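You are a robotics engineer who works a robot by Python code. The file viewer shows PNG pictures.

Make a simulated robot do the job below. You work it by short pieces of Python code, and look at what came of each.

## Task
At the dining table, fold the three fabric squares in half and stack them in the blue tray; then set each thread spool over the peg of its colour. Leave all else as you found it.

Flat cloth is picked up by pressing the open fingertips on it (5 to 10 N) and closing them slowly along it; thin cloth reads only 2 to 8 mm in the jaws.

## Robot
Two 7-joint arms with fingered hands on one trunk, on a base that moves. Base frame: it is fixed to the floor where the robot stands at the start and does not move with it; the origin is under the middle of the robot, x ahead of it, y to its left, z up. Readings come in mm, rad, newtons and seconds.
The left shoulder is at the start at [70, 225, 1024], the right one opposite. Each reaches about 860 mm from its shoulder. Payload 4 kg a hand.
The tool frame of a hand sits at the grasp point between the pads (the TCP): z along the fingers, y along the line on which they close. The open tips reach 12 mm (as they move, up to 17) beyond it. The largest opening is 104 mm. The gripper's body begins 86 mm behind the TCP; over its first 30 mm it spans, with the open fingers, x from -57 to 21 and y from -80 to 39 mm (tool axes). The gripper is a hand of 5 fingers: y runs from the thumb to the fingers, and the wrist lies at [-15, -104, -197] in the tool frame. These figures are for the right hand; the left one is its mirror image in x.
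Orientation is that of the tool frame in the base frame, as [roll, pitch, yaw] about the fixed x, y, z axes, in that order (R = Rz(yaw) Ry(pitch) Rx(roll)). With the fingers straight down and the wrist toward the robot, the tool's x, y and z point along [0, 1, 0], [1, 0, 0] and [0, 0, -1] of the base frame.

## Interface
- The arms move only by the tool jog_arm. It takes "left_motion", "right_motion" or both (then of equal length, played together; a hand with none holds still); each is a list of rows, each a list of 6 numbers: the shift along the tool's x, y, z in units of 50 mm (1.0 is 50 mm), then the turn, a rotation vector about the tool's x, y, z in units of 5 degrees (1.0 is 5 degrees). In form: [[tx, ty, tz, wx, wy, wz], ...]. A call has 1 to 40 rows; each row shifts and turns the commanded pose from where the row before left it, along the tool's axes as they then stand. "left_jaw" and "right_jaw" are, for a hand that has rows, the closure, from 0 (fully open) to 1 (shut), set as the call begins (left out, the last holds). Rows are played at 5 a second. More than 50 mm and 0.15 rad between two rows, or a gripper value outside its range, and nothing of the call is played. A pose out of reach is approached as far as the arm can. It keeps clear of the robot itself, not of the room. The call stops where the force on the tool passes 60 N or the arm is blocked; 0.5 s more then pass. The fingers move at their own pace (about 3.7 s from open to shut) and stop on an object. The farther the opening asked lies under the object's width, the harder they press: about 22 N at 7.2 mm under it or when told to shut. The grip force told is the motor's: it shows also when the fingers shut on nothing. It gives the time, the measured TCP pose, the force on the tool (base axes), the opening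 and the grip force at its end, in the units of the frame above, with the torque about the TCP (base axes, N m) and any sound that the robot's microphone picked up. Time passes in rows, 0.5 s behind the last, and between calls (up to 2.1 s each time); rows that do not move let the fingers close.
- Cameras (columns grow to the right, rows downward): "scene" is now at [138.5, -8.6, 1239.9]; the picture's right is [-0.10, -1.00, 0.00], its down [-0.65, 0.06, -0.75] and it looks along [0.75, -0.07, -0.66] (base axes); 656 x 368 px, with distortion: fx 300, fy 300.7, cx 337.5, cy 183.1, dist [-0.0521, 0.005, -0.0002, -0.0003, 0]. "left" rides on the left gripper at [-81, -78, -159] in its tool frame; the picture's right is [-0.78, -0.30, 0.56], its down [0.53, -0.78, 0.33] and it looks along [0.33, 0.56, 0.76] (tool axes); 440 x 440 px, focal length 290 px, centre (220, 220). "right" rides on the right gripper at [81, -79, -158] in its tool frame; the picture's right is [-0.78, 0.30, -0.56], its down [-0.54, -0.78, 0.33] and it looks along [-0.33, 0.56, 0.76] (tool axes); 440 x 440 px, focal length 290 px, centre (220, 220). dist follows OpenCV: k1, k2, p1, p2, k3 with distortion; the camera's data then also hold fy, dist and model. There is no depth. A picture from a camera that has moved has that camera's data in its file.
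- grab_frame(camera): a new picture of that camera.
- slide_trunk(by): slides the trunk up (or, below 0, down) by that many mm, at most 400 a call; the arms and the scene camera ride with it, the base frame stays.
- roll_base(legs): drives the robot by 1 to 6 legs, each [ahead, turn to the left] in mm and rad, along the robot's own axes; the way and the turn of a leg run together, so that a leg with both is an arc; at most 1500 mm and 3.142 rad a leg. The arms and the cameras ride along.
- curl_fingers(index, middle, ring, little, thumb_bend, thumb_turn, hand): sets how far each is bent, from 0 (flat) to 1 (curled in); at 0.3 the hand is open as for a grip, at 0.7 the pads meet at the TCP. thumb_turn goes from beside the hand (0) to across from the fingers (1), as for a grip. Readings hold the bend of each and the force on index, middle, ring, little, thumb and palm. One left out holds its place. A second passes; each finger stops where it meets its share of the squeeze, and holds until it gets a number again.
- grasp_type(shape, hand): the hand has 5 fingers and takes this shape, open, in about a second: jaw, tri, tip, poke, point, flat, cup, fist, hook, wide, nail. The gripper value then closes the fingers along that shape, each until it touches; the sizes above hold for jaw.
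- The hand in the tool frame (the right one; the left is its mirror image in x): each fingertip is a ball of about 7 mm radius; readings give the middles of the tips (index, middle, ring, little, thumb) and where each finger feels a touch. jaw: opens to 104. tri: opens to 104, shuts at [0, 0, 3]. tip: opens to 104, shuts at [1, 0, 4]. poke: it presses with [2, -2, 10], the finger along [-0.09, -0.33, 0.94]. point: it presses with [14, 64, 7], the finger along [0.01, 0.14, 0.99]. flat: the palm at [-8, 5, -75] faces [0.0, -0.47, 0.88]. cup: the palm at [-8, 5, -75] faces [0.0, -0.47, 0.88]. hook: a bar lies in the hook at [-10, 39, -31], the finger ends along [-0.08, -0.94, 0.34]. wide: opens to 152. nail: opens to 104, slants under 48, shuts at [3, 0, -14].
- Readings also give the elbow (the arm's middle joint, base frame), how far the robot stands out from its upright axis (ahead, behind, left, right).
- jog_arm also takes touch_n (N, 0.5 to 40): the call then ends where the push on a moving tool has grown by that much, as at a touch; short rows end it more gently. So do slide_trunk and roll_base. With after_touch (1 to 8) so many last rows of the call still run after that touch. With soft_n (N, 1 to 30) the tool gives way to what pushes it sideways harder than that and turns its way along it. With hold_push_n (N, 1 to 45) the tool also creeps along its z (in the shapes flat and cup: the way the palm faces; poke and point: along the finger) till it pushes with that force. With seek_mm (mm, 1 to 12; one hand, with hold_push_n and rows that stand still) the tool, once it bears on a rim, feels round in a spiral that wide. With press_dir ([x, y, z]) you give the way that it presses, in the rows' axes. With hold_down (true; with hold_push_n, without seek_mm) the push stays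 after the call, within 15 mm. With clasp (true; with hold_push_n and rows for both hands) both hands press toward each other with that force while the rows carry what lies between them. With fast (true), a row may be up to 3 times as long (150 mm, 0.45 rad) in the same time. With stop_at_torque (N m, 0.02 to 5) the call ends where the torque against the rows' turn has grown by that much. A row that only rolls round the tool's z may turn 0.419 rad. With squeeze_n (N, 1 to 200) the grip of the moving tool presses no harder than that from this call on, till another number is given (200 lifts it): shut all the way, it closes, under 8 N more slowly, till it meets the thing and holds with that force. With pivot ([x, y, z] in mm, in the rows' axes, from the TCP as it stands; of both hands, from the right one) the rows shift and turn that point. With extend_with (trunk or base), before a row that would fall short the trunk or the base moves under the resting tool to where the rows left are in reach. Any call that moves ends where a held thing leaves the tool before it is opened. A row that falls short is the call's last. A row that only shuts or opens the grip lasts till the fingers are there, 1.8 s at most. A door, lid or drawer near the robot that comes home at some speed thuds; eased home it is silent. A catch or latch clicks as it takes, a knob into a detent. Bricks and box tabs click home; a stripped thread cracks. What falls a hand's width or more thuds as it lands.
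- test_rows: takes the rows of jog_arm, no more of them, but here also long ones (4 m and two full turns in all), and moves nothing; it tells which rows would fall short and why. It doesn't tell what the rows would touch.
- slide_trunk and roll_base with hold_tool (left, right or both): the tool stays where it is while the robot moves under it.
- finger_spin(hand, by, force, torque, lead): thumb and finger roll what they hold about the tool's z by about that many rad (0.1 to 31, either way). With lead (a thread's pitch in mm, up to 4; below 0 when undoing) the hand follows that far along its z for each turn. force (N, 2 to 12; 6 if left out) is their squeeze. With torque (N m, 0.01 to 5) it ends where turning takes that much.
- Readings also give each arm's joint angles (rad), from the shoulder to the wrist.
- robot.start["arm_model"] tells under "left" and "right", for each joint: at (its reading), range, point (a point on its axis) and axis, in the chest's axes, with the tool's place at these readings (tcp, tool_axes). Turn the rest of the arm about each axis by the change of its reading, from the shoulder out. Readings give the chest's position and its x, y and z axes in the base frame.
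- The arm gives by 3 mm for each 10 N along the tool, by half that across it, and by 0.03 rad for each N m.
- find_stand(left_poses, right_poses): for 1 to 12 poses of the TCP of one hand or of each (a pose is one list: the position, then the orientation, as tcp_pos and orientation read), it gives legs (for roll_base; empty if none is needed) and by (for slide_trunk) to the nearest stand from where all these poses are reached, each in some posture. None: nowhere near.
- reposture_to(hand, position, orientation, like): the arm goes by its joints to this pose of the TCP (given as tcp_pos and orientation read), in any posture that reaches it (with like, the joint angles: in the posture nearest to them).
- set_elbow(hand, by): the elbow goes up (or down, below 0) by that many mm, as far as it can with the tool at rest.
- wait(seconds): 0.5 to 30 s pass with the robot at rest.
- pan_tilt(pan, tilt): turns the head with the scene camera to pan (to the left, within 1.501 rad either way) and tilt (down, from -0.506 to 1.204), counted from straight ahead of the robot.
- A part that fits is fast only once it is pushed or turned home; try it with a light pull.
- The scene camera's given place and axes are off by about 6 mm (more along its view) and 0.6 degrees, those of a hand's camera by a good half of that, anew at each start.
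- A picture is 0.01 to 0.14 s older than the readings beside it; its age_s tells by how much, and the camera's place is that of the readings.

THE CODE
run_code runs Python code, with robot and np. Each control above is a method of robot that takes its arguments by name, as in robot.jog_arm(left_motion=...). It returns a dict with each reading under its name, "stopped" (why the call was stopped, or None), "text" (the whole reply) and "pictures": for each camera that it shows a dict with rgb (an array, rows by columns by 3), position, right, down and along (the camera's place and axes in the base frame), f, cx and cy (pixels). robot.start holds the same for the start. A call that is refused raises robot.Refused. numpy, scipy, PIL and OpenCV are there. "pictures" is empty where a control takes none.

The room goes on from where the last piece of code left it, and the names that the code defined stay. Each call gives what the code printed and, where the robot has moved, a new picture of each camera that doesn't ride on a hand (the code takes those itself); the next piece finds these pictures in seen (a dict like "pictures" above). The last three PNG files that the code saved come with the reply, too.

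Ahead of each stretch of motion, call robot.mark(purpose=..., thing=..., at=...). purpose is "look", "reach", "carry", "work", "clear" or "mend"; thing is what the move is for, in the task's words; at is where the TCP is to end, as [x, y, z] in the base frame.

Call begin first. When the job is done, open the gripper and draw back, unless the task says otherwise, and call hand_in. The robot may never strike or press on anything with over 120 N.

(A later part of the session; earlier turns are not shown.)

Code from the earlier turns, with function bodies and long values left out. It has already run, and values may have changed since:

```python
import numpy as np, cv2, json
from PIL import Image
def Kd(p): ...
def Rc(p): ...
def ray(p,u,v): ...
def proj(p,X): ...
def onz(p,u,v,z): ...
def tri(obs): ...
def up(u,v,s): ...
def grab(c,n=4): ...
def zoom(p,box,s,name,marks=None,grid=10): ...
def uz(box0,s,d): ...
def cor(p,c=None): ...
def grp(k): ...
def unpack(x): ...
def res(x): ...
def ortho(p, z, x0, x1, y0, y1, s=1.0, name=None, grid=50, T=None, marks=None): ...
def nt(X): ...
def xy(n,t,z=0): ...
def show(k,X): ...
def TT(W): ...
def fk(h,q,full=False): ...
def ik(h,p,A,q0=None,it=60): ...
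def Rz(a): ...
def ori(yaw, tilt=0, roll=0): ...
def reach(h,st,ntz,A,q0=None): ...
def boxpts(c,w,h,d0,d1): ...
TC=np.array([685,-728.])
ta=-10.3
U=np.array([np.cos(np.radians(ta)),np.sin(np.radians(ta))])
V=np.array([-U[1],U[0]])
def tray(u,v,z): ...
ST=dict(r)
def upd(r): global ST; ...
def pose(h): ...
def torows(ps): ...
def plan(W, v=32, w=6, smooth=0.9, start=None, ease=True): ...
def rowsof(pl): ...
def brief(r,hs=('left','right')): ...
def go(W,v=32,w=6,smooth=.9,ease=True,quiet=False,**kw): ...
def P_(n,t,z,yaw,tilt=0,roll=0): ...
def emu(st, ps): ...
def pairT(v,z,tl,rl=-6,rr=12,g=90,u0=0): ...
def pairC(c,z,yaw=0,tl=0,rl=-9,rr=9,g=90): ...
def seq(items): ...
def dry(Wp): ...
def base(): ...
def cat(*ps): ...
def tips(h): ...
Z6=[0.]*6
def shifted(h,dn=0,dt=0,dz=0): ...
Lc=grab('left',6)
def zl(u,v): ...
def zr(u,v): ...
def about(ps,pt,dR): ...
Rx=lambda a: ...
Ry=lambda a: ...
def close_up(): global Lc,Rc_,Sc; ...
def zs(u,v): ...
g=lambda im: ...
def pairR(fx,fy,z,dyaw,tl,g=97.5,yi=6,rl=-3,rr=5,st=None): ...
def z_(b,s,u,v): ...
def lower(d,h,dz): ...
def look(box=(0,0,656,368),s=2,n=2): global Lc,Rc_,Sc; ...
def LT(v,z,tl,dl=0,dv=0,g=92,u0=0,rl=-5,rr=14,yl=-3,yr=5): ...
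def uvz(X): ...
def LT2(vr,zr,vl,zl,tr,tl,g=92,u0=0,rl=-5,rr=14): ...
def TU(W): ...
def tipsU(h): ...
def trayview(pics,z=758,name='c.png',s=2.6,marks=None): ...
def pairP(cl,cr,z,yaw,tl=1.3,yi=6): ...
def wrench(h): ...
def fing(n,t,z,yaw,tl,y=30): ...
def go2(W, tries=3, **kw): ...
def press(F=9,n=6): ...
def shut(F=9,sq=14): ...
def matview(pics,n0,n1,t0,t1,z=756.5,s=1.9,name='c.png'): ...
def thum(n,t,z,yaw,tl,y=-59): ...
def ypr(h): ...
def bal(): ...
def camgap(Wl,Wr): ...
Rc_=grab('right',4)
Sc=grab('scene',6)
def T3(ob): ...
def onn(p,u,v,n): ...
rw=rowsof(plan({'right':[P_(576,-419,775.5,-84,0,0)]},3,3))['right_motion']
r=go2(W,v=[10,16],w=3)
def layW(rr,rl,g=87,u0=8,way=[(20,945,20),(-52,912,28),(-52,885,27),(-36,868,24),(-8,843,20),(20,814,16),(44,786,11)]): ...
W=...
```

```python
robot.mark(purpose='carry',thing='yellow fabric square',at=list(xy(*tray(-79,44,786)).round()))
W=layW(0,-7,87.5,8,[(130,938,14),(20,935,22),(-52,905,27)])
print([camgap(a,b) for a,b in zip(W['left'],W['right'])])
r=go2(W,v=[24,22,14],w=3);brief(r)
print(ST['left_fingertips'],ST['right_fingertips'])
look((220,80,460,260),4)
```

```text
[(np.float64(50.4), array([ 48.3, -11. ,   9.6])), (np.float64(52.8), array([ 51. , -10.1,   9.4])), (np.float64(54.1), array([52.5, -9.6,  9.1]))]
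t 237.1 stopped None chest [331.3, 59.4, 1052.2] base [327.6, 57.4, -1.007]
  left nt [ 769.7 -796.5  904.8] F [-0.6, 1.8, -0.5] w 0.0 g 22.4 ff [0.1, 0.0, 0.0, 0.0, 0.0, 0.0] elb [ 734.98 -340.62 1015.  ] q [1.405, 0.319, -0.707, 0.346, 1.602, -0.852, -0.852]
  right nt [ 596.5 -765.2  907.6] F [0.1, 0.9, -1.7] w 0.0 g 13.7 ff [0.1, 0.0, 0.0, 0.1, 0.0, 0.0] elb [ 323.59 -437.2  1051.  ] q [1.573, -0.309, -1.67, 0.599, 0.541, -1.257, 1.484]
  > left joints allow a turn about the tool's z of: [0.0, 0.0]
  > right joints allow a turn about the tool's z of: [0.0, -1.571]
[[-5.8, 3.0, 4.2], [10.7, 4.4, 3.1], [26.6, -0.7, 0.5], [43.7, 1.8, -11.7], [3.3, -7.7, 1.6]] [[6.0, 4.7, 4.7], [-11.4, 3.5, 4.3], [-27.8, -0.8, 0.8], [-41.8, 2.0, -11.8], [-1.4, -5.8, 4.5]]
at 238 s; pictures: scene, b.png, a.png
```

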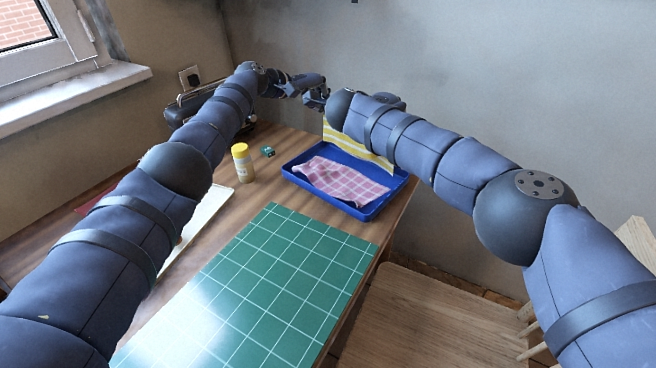

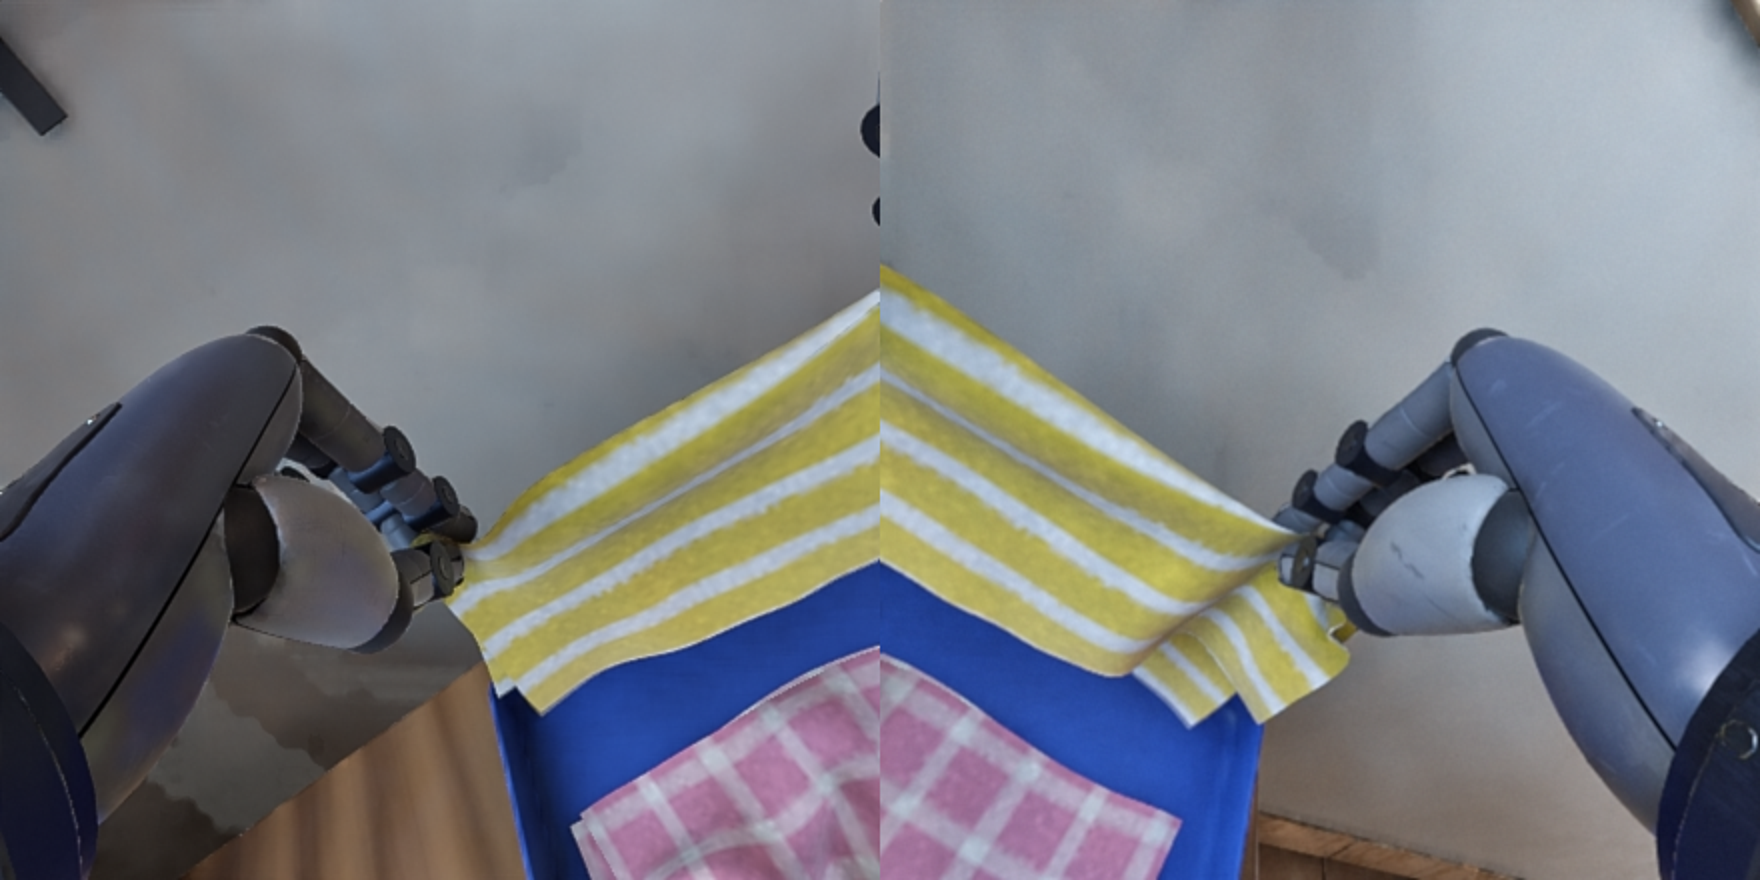

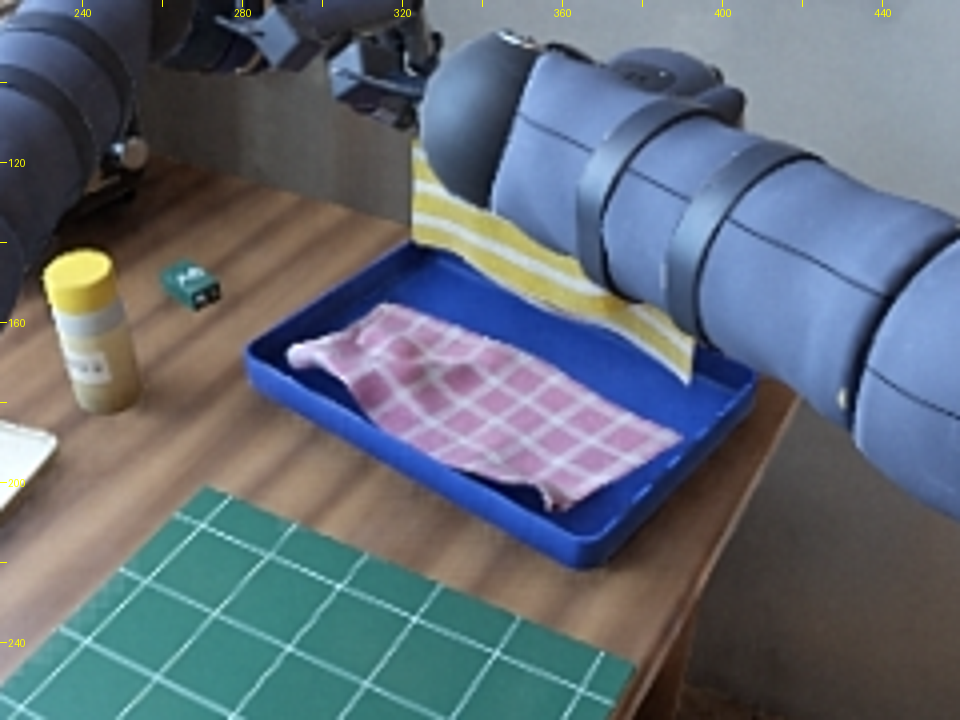

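```python
L_,R_,S_=cor(Lc),cor(Rc_),cor(Sc)
def TUV(ob):
    X=tri(ob);X=X[0] if isinstance(X,tuple) else X;return uvz(X).round(1)
print('left near',TUV([(L_,271,356.5),(S_,322.5,140)]))
print('right far',TUV([(R_,156,362.5),(S_,392,175)]))
print('right near',TUV([(R_,192,361),(S_,392,175)]))
def atlen(p,u,v,h,L):
    # point on the ray at distance L from the TCP (lower solution)
    o=np.array(p['position']);d=onz(p,u,v,700)-o;d/=np.linalg.norm(d);c=pose(h)[0];b=d@(o-c);s=-b+np.sqrt(max(0,b*b-((o-c)@(o-c)-L*L)));return uvz(o+s*d).round(1)
for L in(100,115,130):print(L,atlen(L_,271,356.5,'left',L),atlen(L_,250,347,'left',L),atlen(R_,156,362.5,'right',L),atlen(R_,192,361,'right',L))
print(uvz(pose('left')[0]),uvz(pose('right')[0]))
zoom(Sc,(310,110,410,190),10,'a.png',grid=10)
```

```text
left near [107.9 -44.5 810.5]
right far [-110.9  -65.7  777.7]
right near [-125.2  -49.9  805.9]
100 [108.7 -49.7 805.7] [123.6 -63.9 809.5] [-97.6 -44.2 809.4] [-125.2  -54.6  818.2]
115 [113.1 -59.6 791.4] [128.5 -73.8 796.7] [-103.7  -54.2  795. ] [-132.5  -64.2  805.7]
130 [117.3 -69.1 777.8] [133.2 -83.4 784.3] [-109.5  -63.5  781.4] [-139.5  -73.4  793.7]
[ 95.53 -52.24 904.8 ] [-80.42 -52.44 907.6 ]
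at 238 s; pictures: a.png
```

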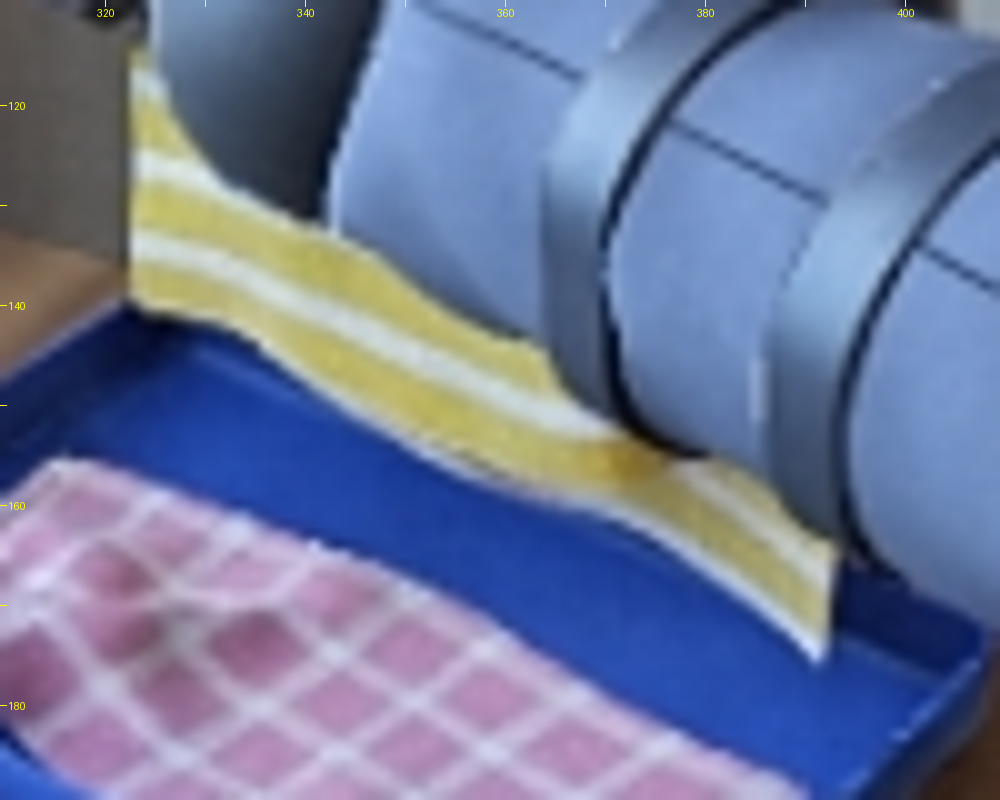

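```python
way=[(-50,889,-52,878,27),(-34,872,-37,862,24),(-6,846,-12,838,20),(22,816,13,811,16),(47,786,37,787,10)]
W=cat(*[LT2(vr,zr,vl,zl,tl,tl,87.5,10,-6,1) for vr,zr,vl,zl,tl in way]);dry(W)
print([camgap(a,b)[0] for a,b in zip(W['left'],W['right'])])
r=go2(W,v=11,w=3);brief(r)
print(tipsU('left'),tipsU('right'))
look((220,80,460,260),4)
trayview([Lc,Rc_],766)
```

```text
['every row is in reach']
[np.float64(53.5), np.float64(52.7), np.float64(51.8), np.float64(51.3), np.float64(50.3)]
t 242.0 stopped None chest [331.4, 59.5, 1052.8] base [327.6, 57.4, -1.007]
  left nt [ 787.7 -709.2  786.9] F [0.7, 1.4, -0.8] w 0.0 g 21.9 ff [0.0, 0.0, 0.0, 0.1, 0.1, 0.0] elb [ 791.28 -279.95  952.  ] q [1.169, 0.555, -0.892, 0.791, 1.464, -0.923, -0.497]
  right nt [ 616.9 -667.3  785.3] F [-0.2, 1.6, -1.6] w 0.0 g 14.0 ff [0.0, 0.1, 0.0, 0.0, 0.1, 0.0] elb [ 317.88 -435.36  996.  ] q [1.388, -0.291, -1.595, 0.778, 0.599, -1.382, 1.553]
  > left joints allow a turn about the tool's z of: [0.349, -1.92]
  > right joints allow a turn about the tool's z of: [0.0, -1.92]
[[ 91.26  33.62 783.9 ]
 [107.68  31.25 783.53]
 [124.02  35.56 783.55]
 [142.24  33.93 794.18]
 [101.15  43.92 783.66]] [[ -71.38   42.59  781.57]
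 [ -88.82   42.3   781.58]
 [-105.61   45.69  784.09]
 [-119.64   43.93  796.85]
 [ -79.65   52.27  779.83]]
at 242 s; pictures: scene, b.png, a.png, c.png
```

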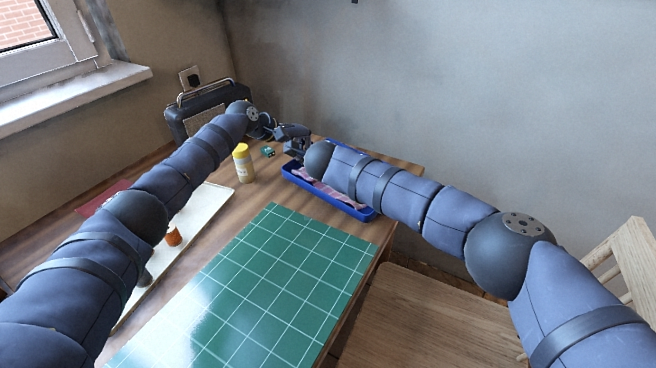

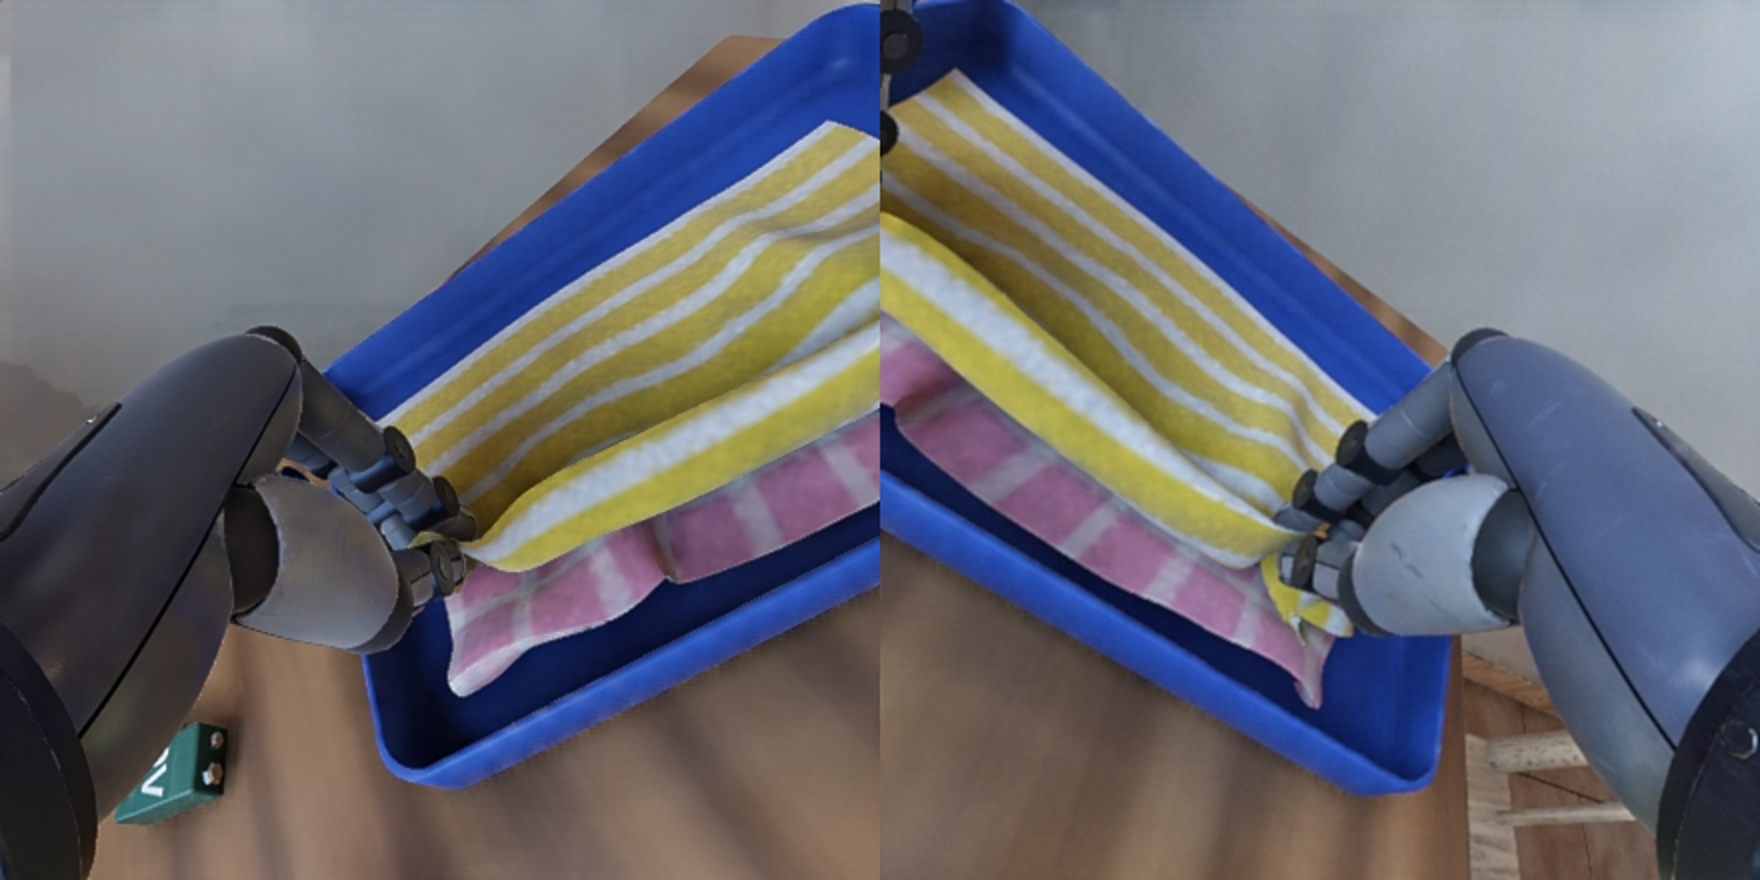

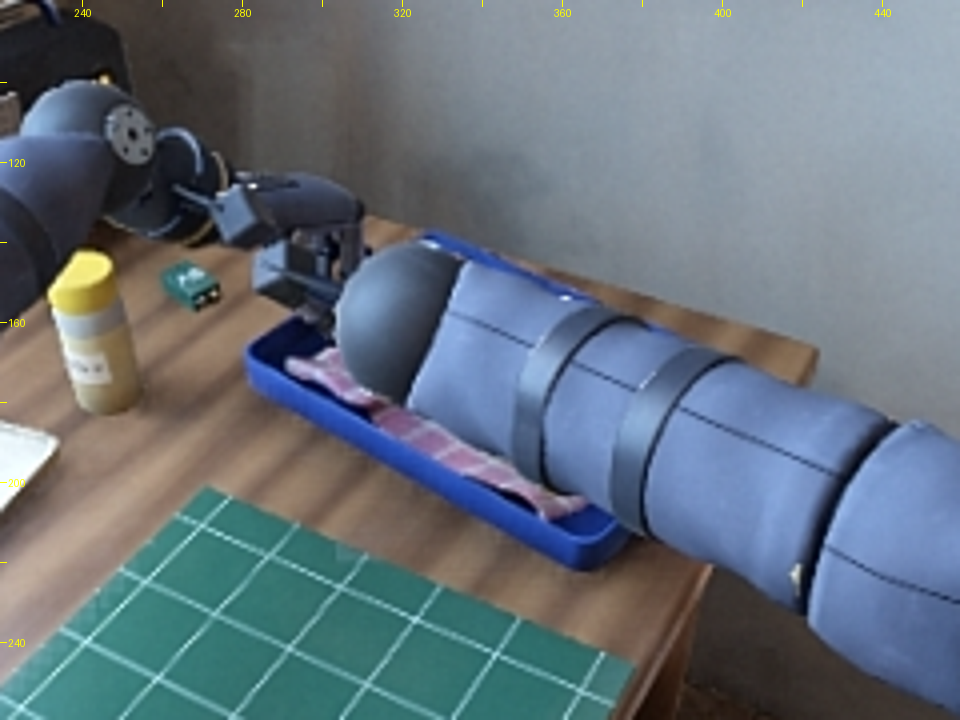

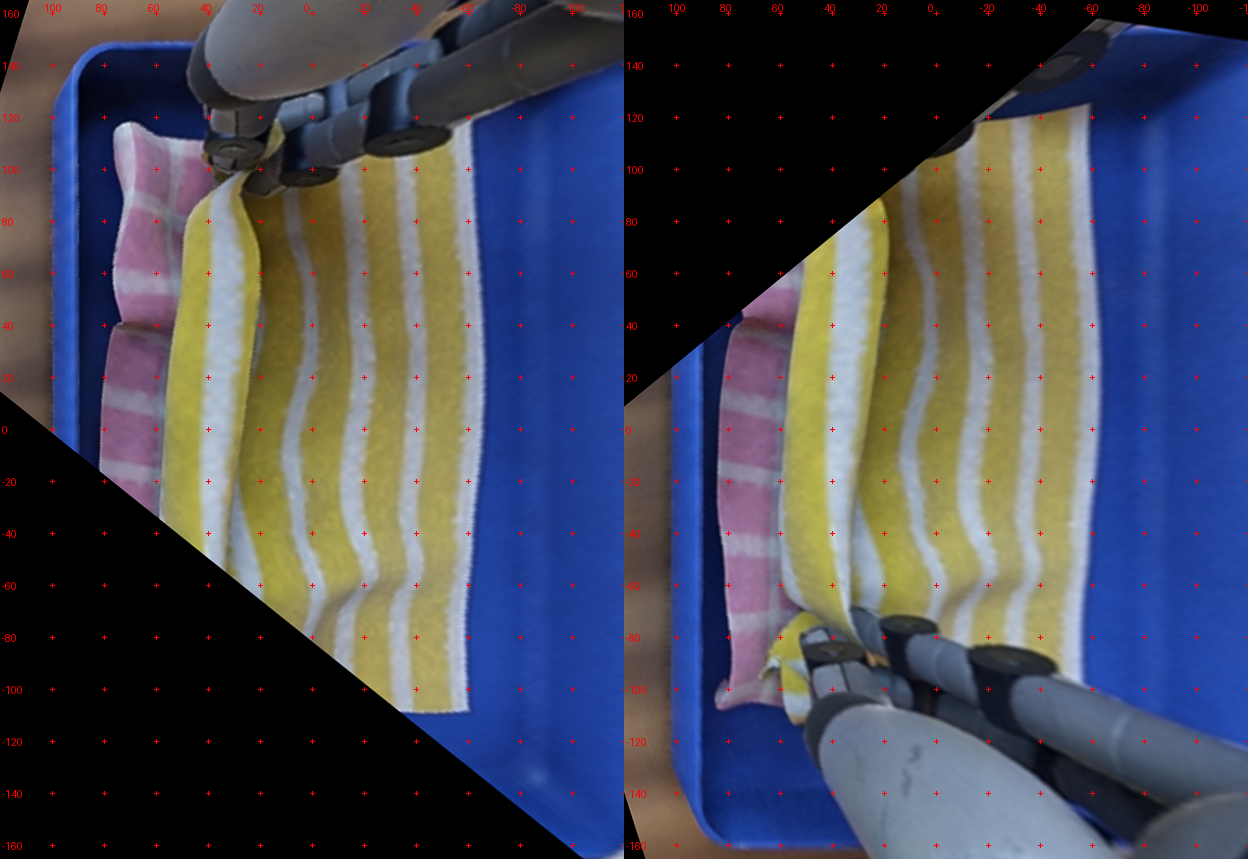

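```python
robot.mark(purpose='clear',thing='yellow fabric square',at=list(xy(*tray(-78,78,812)).round()))
W=cat(LT2(49,788,40,789,9,9,87.5,10,-6,1),LT2(56,806,50,807,4,4,88,9,-6,1),LT2(76,812,74,812,-2,-2,88,6,-5,1));dry(W)
print([camgap(a,b)[0] for a,b in zip(W['left'],W['right'])])
r=go2(W,v=[1.5,6,4],w=2,left_jaw=0,right_jaw=0);brief(r)
print(tipsU('left'),tipsU('right'))
look((220,80,460,260),4)
trayview([Lc,Rc_],766)
```

```text
['every row is in reach']
[np.float64(49.8), np.float64(48.5), np.float64(42.4)]
t 245.0 stopped None chest [331.3, 59.5, 1052.8] base [327.6, 57.4, -1.007]
  left nt [ 790.7 -671.8  812.4] F [-1.3, 2.4, -1.3] w 103.7 g 0.0 ff [0.0, 0.0, 0.1, 0.0, 0.0, 0.0] elb [ 802.33 -278.26  977.  ] q [1.258, 0.599, -0.976, 0.881, 1.374, -1.152, -0.316]
  right nt [ 617.5 -639.6  812.5] F [-1.1, -0.3, 0.4] w 97.9 g 0.0 ff [0.1, 0.0, 0.0, 0.0, 0.1, 0.1] elb [ 312.57 -442.05 1011.  ] q [1.429, -0.271, -1.447, 0.801, 0.761, -1.473, 1.428]
  > left joints allow a turn about the tool's z of: [0.349, -1.92]
  > right joints allow a turn about the tool's z of: [0.175, -1.745]
[[ 84.74  16.4  807.53]
 [100.52  15.34 805.91]
 [117.8   13.   807.12]
 [135.09  13.96 825.74]
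 [ 96.44 132.56 812.15]] [[ -70.49   20.52  806.61]
 [ -87.47   15.15  806.15]
 [-104.54   13.26  809.62]
 [-120.28   14.93  826.54]
 [ -87.8   134.3   814.76]]
at 245 s; pictures: scene, b.png, a.png, c.png
```

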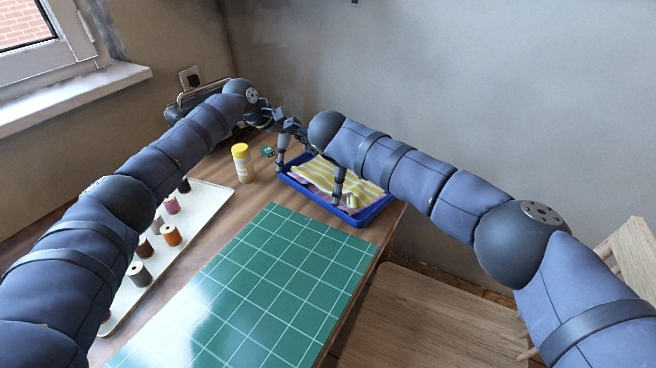

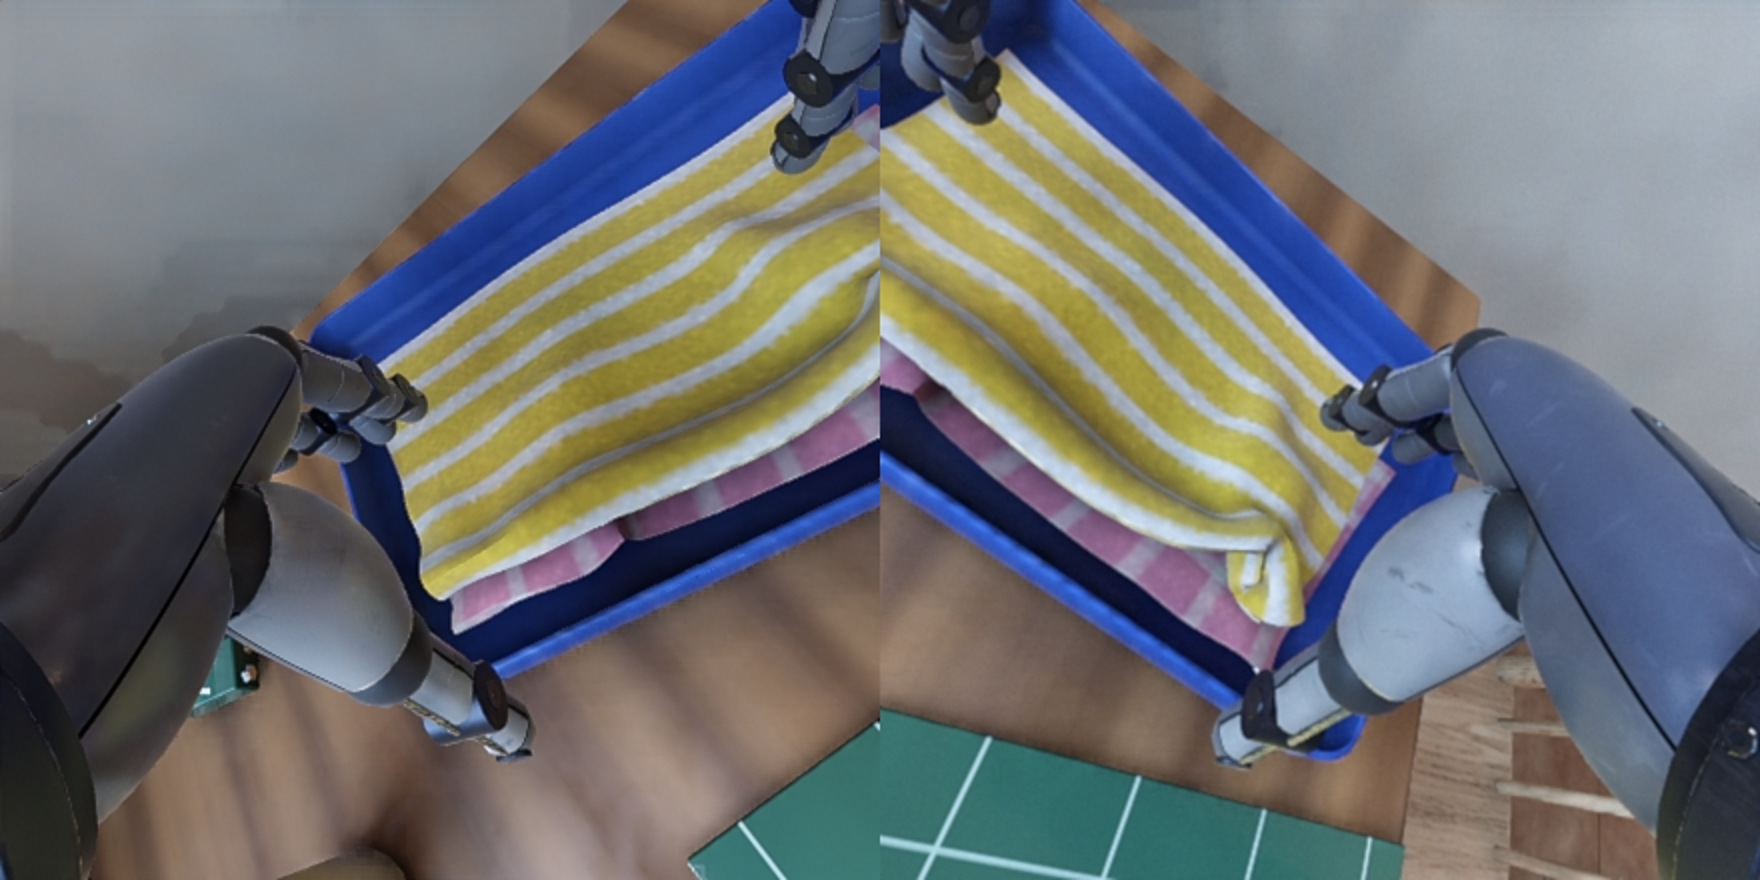

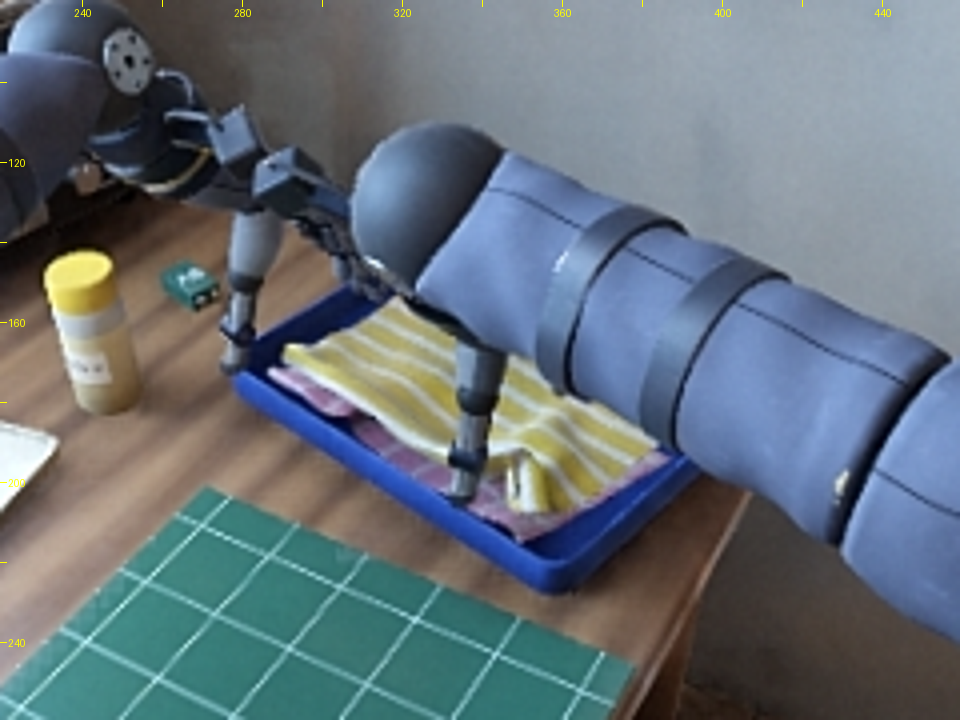

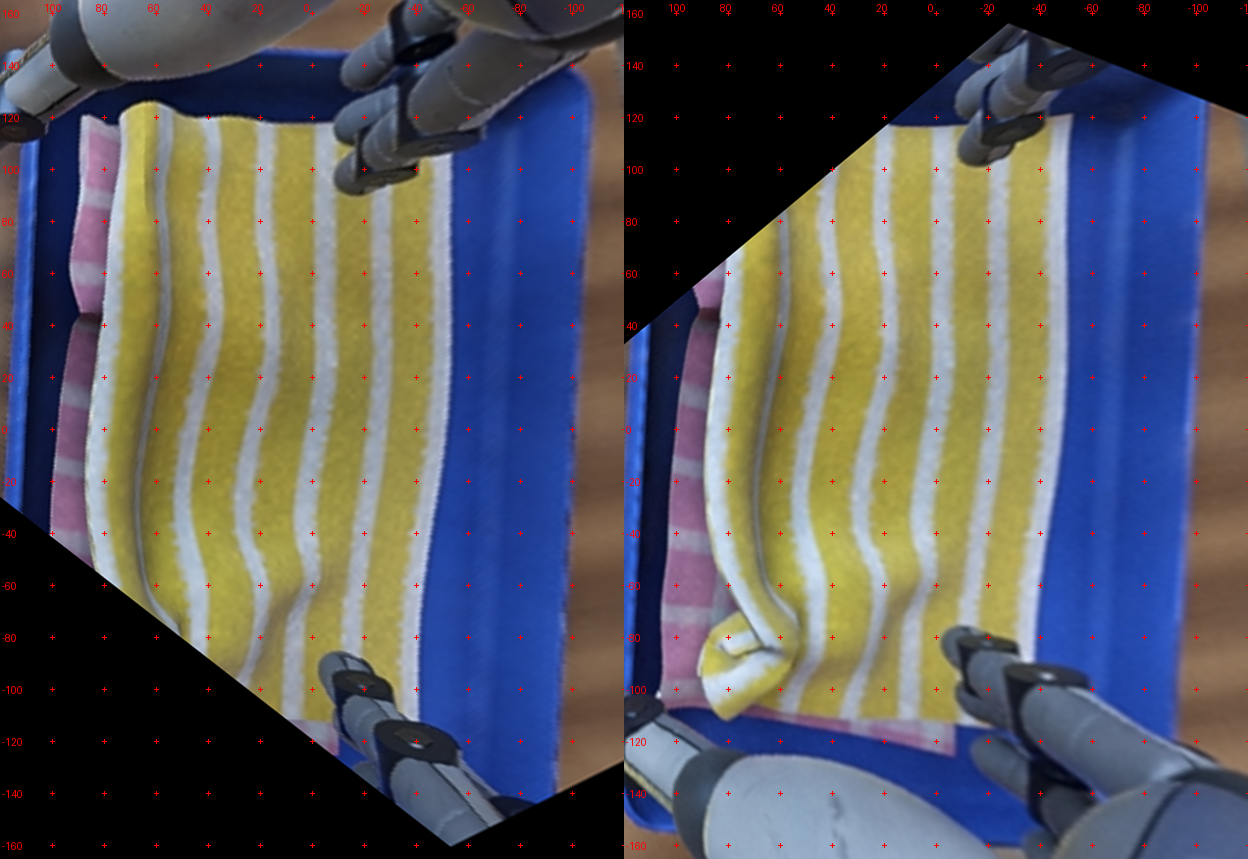

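```python
print(U,V,TC,ta)
Lc=grab('left',4);Rc_=grab('right',4);Sc=grab('scene',6)
Image.fromarray(np.hstack([np.array(ortho(p,781,-170,170,-130,140,2.2,None,T=TU,grid=20)) for p in (Lc,Rc_,Sc)])).save('c.png')
zoom(Rc_,(130,200,250,340),7,'b.png',grid=10)
zoom(Sc,(270,140,400,235),8,'a.png',grid=10)
```

```text
[ 0.98 -0.18] [0.18 0.98] [ 685. -728.] -10.3
at 245 s; pictures: c.png, b.png, a.png
```

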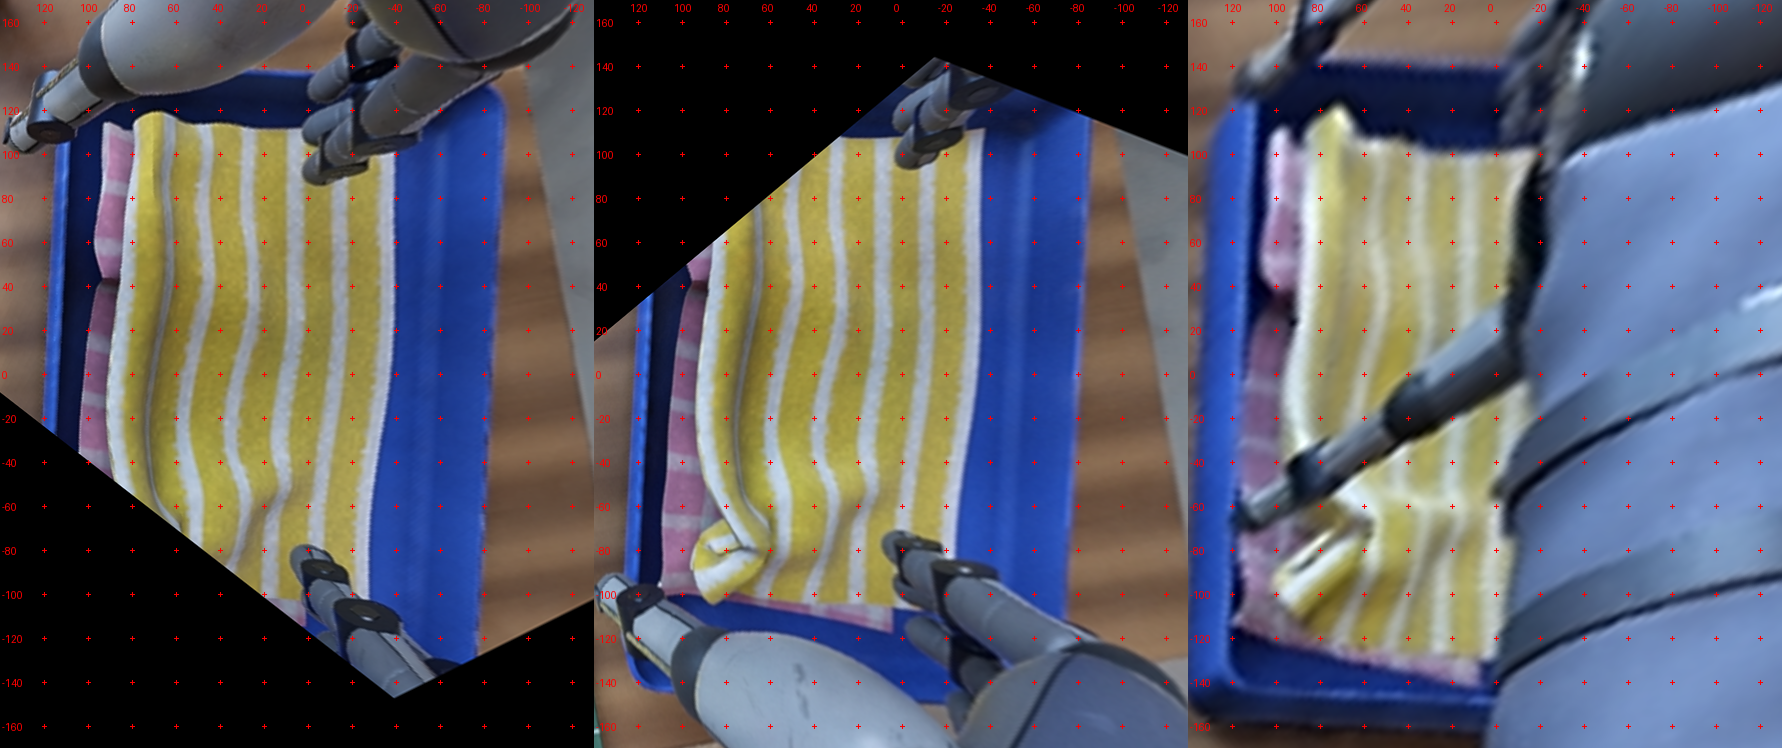

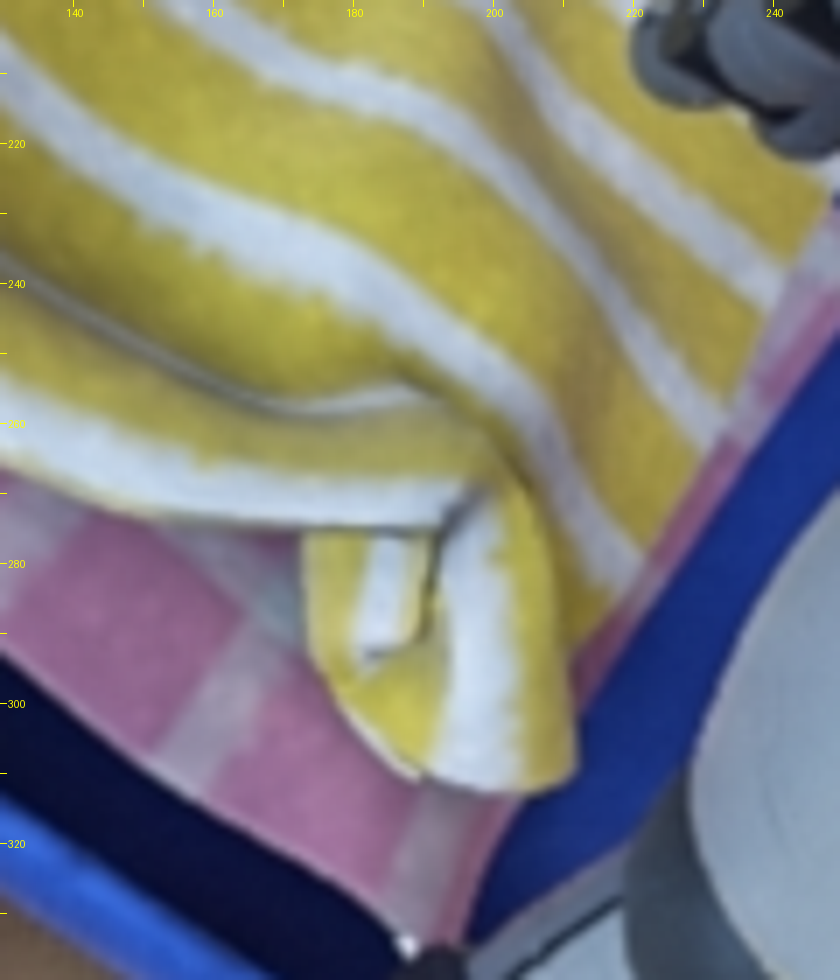

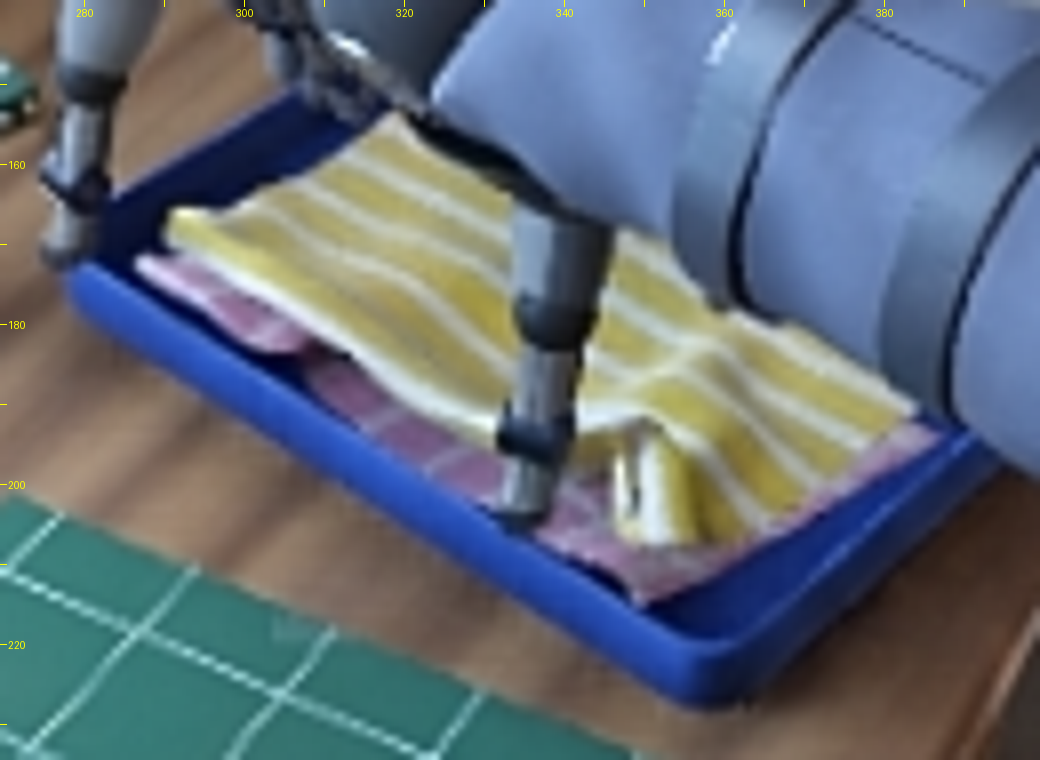

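```python
TC0,ta0=TC.copy(),ta
TC=tray(-3,19,0)[:2].copy();ta=-13.4;U=np.array([np.cos(np.radians(ta)),np.sin(np.radians(ta))]);V=np.array([-U[1],U[0]])
def FS(vl,vr,z,tl=-5,ul=88,ur=-76,rl=-6,rr=4,y=59,zl=None):
    out={}
    for h,u,v,yw,ro,sx in(('left',ul,vl,ta-93,rl,1),('right',ur,vr,ta-85,rr,-1)):
        A=ori(yw,tl,ro);out[h]=(xy(*tray(u,v,zl if(zl and h=='left')else z))-A@np.array([3*sx,y,4.]),A)
    return out
W=cat(FS(18,18,795),FS(20,20,773));dry(cat(FS(18,18,795),FS(20,20,770),FS(60,60,770)))
print([camgap(a,b) for a,b in zip(W['left'],W['right'])],camgap(pose('left'),pose('right')))
robot.mark(purpose='mend',thing='yellow fabric square',at=list(FS(58,58,771)['right'][0].round()))
r=go(W,v=[10,7],w=2);print(tipsU('left'),tipsU('right'))
look((220,80,460,260),4)
trayview([Lc,Rc_],766)
```

```text
    ['every row is in reach']
[(np.float64(42.7), array([ 40.4, -13.6,   3.3])), (np.float64(42.7), array([ 40.4, -13.6,   3.3]))] (np.float64(43.3), array([ 40.9, -12.9,   5.9]))
t 247.0 stopped None chest [331.5, 59.5, 1052.8] base [327.6, 57.4, -1.007]
  left nt [ 789.4 -653.2  782. ] F [0.3, 2.4, -1.5] w 103.7 g 0.2 ff [0.0, 0.1, 0.0, 0.0, 0.1, 0.1] elb [ 804.17 -272.55  965.  ] q [1.211, 0.609, -0.976, 0.888, 1.393, -1.176, -0.37]
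  right nt [ 627.9 -613.9  782. ] F [-0.1, 0.6, 1.1] w 97.9 g 0.0 ff [0.0, 0.1, 0.1, 0.1, 0.1, 0.1] elb [ 313.19 -440.15  999.  ] q [1.393, -0.272, -1.501, 0.84, 0.813, -1.456, 1.573]
  > left joints allow a turn about the tool's z of: [0.349, -1.92]
  > right joints allow a turn about the tool's z of: [0.175, -1.92]
[[ 79.29  20.64 774.16]
 [ 95.06  19.75 772.31]
 [112.36  17.44 773.19]
 [129.87  17.5  791.63]
 [ 90.5  136.45 784.83]] [[ -66.42   24.96  773.29]
 [ -83.4    19.81  771.7 ]
 [-100.62   17.89  774.24]
 [-116.99   19.03  792.35]
 [ -83.2   138.2   787.7 ]]
at 247 s; pictures: scene, b.png, a.png, c.png
```

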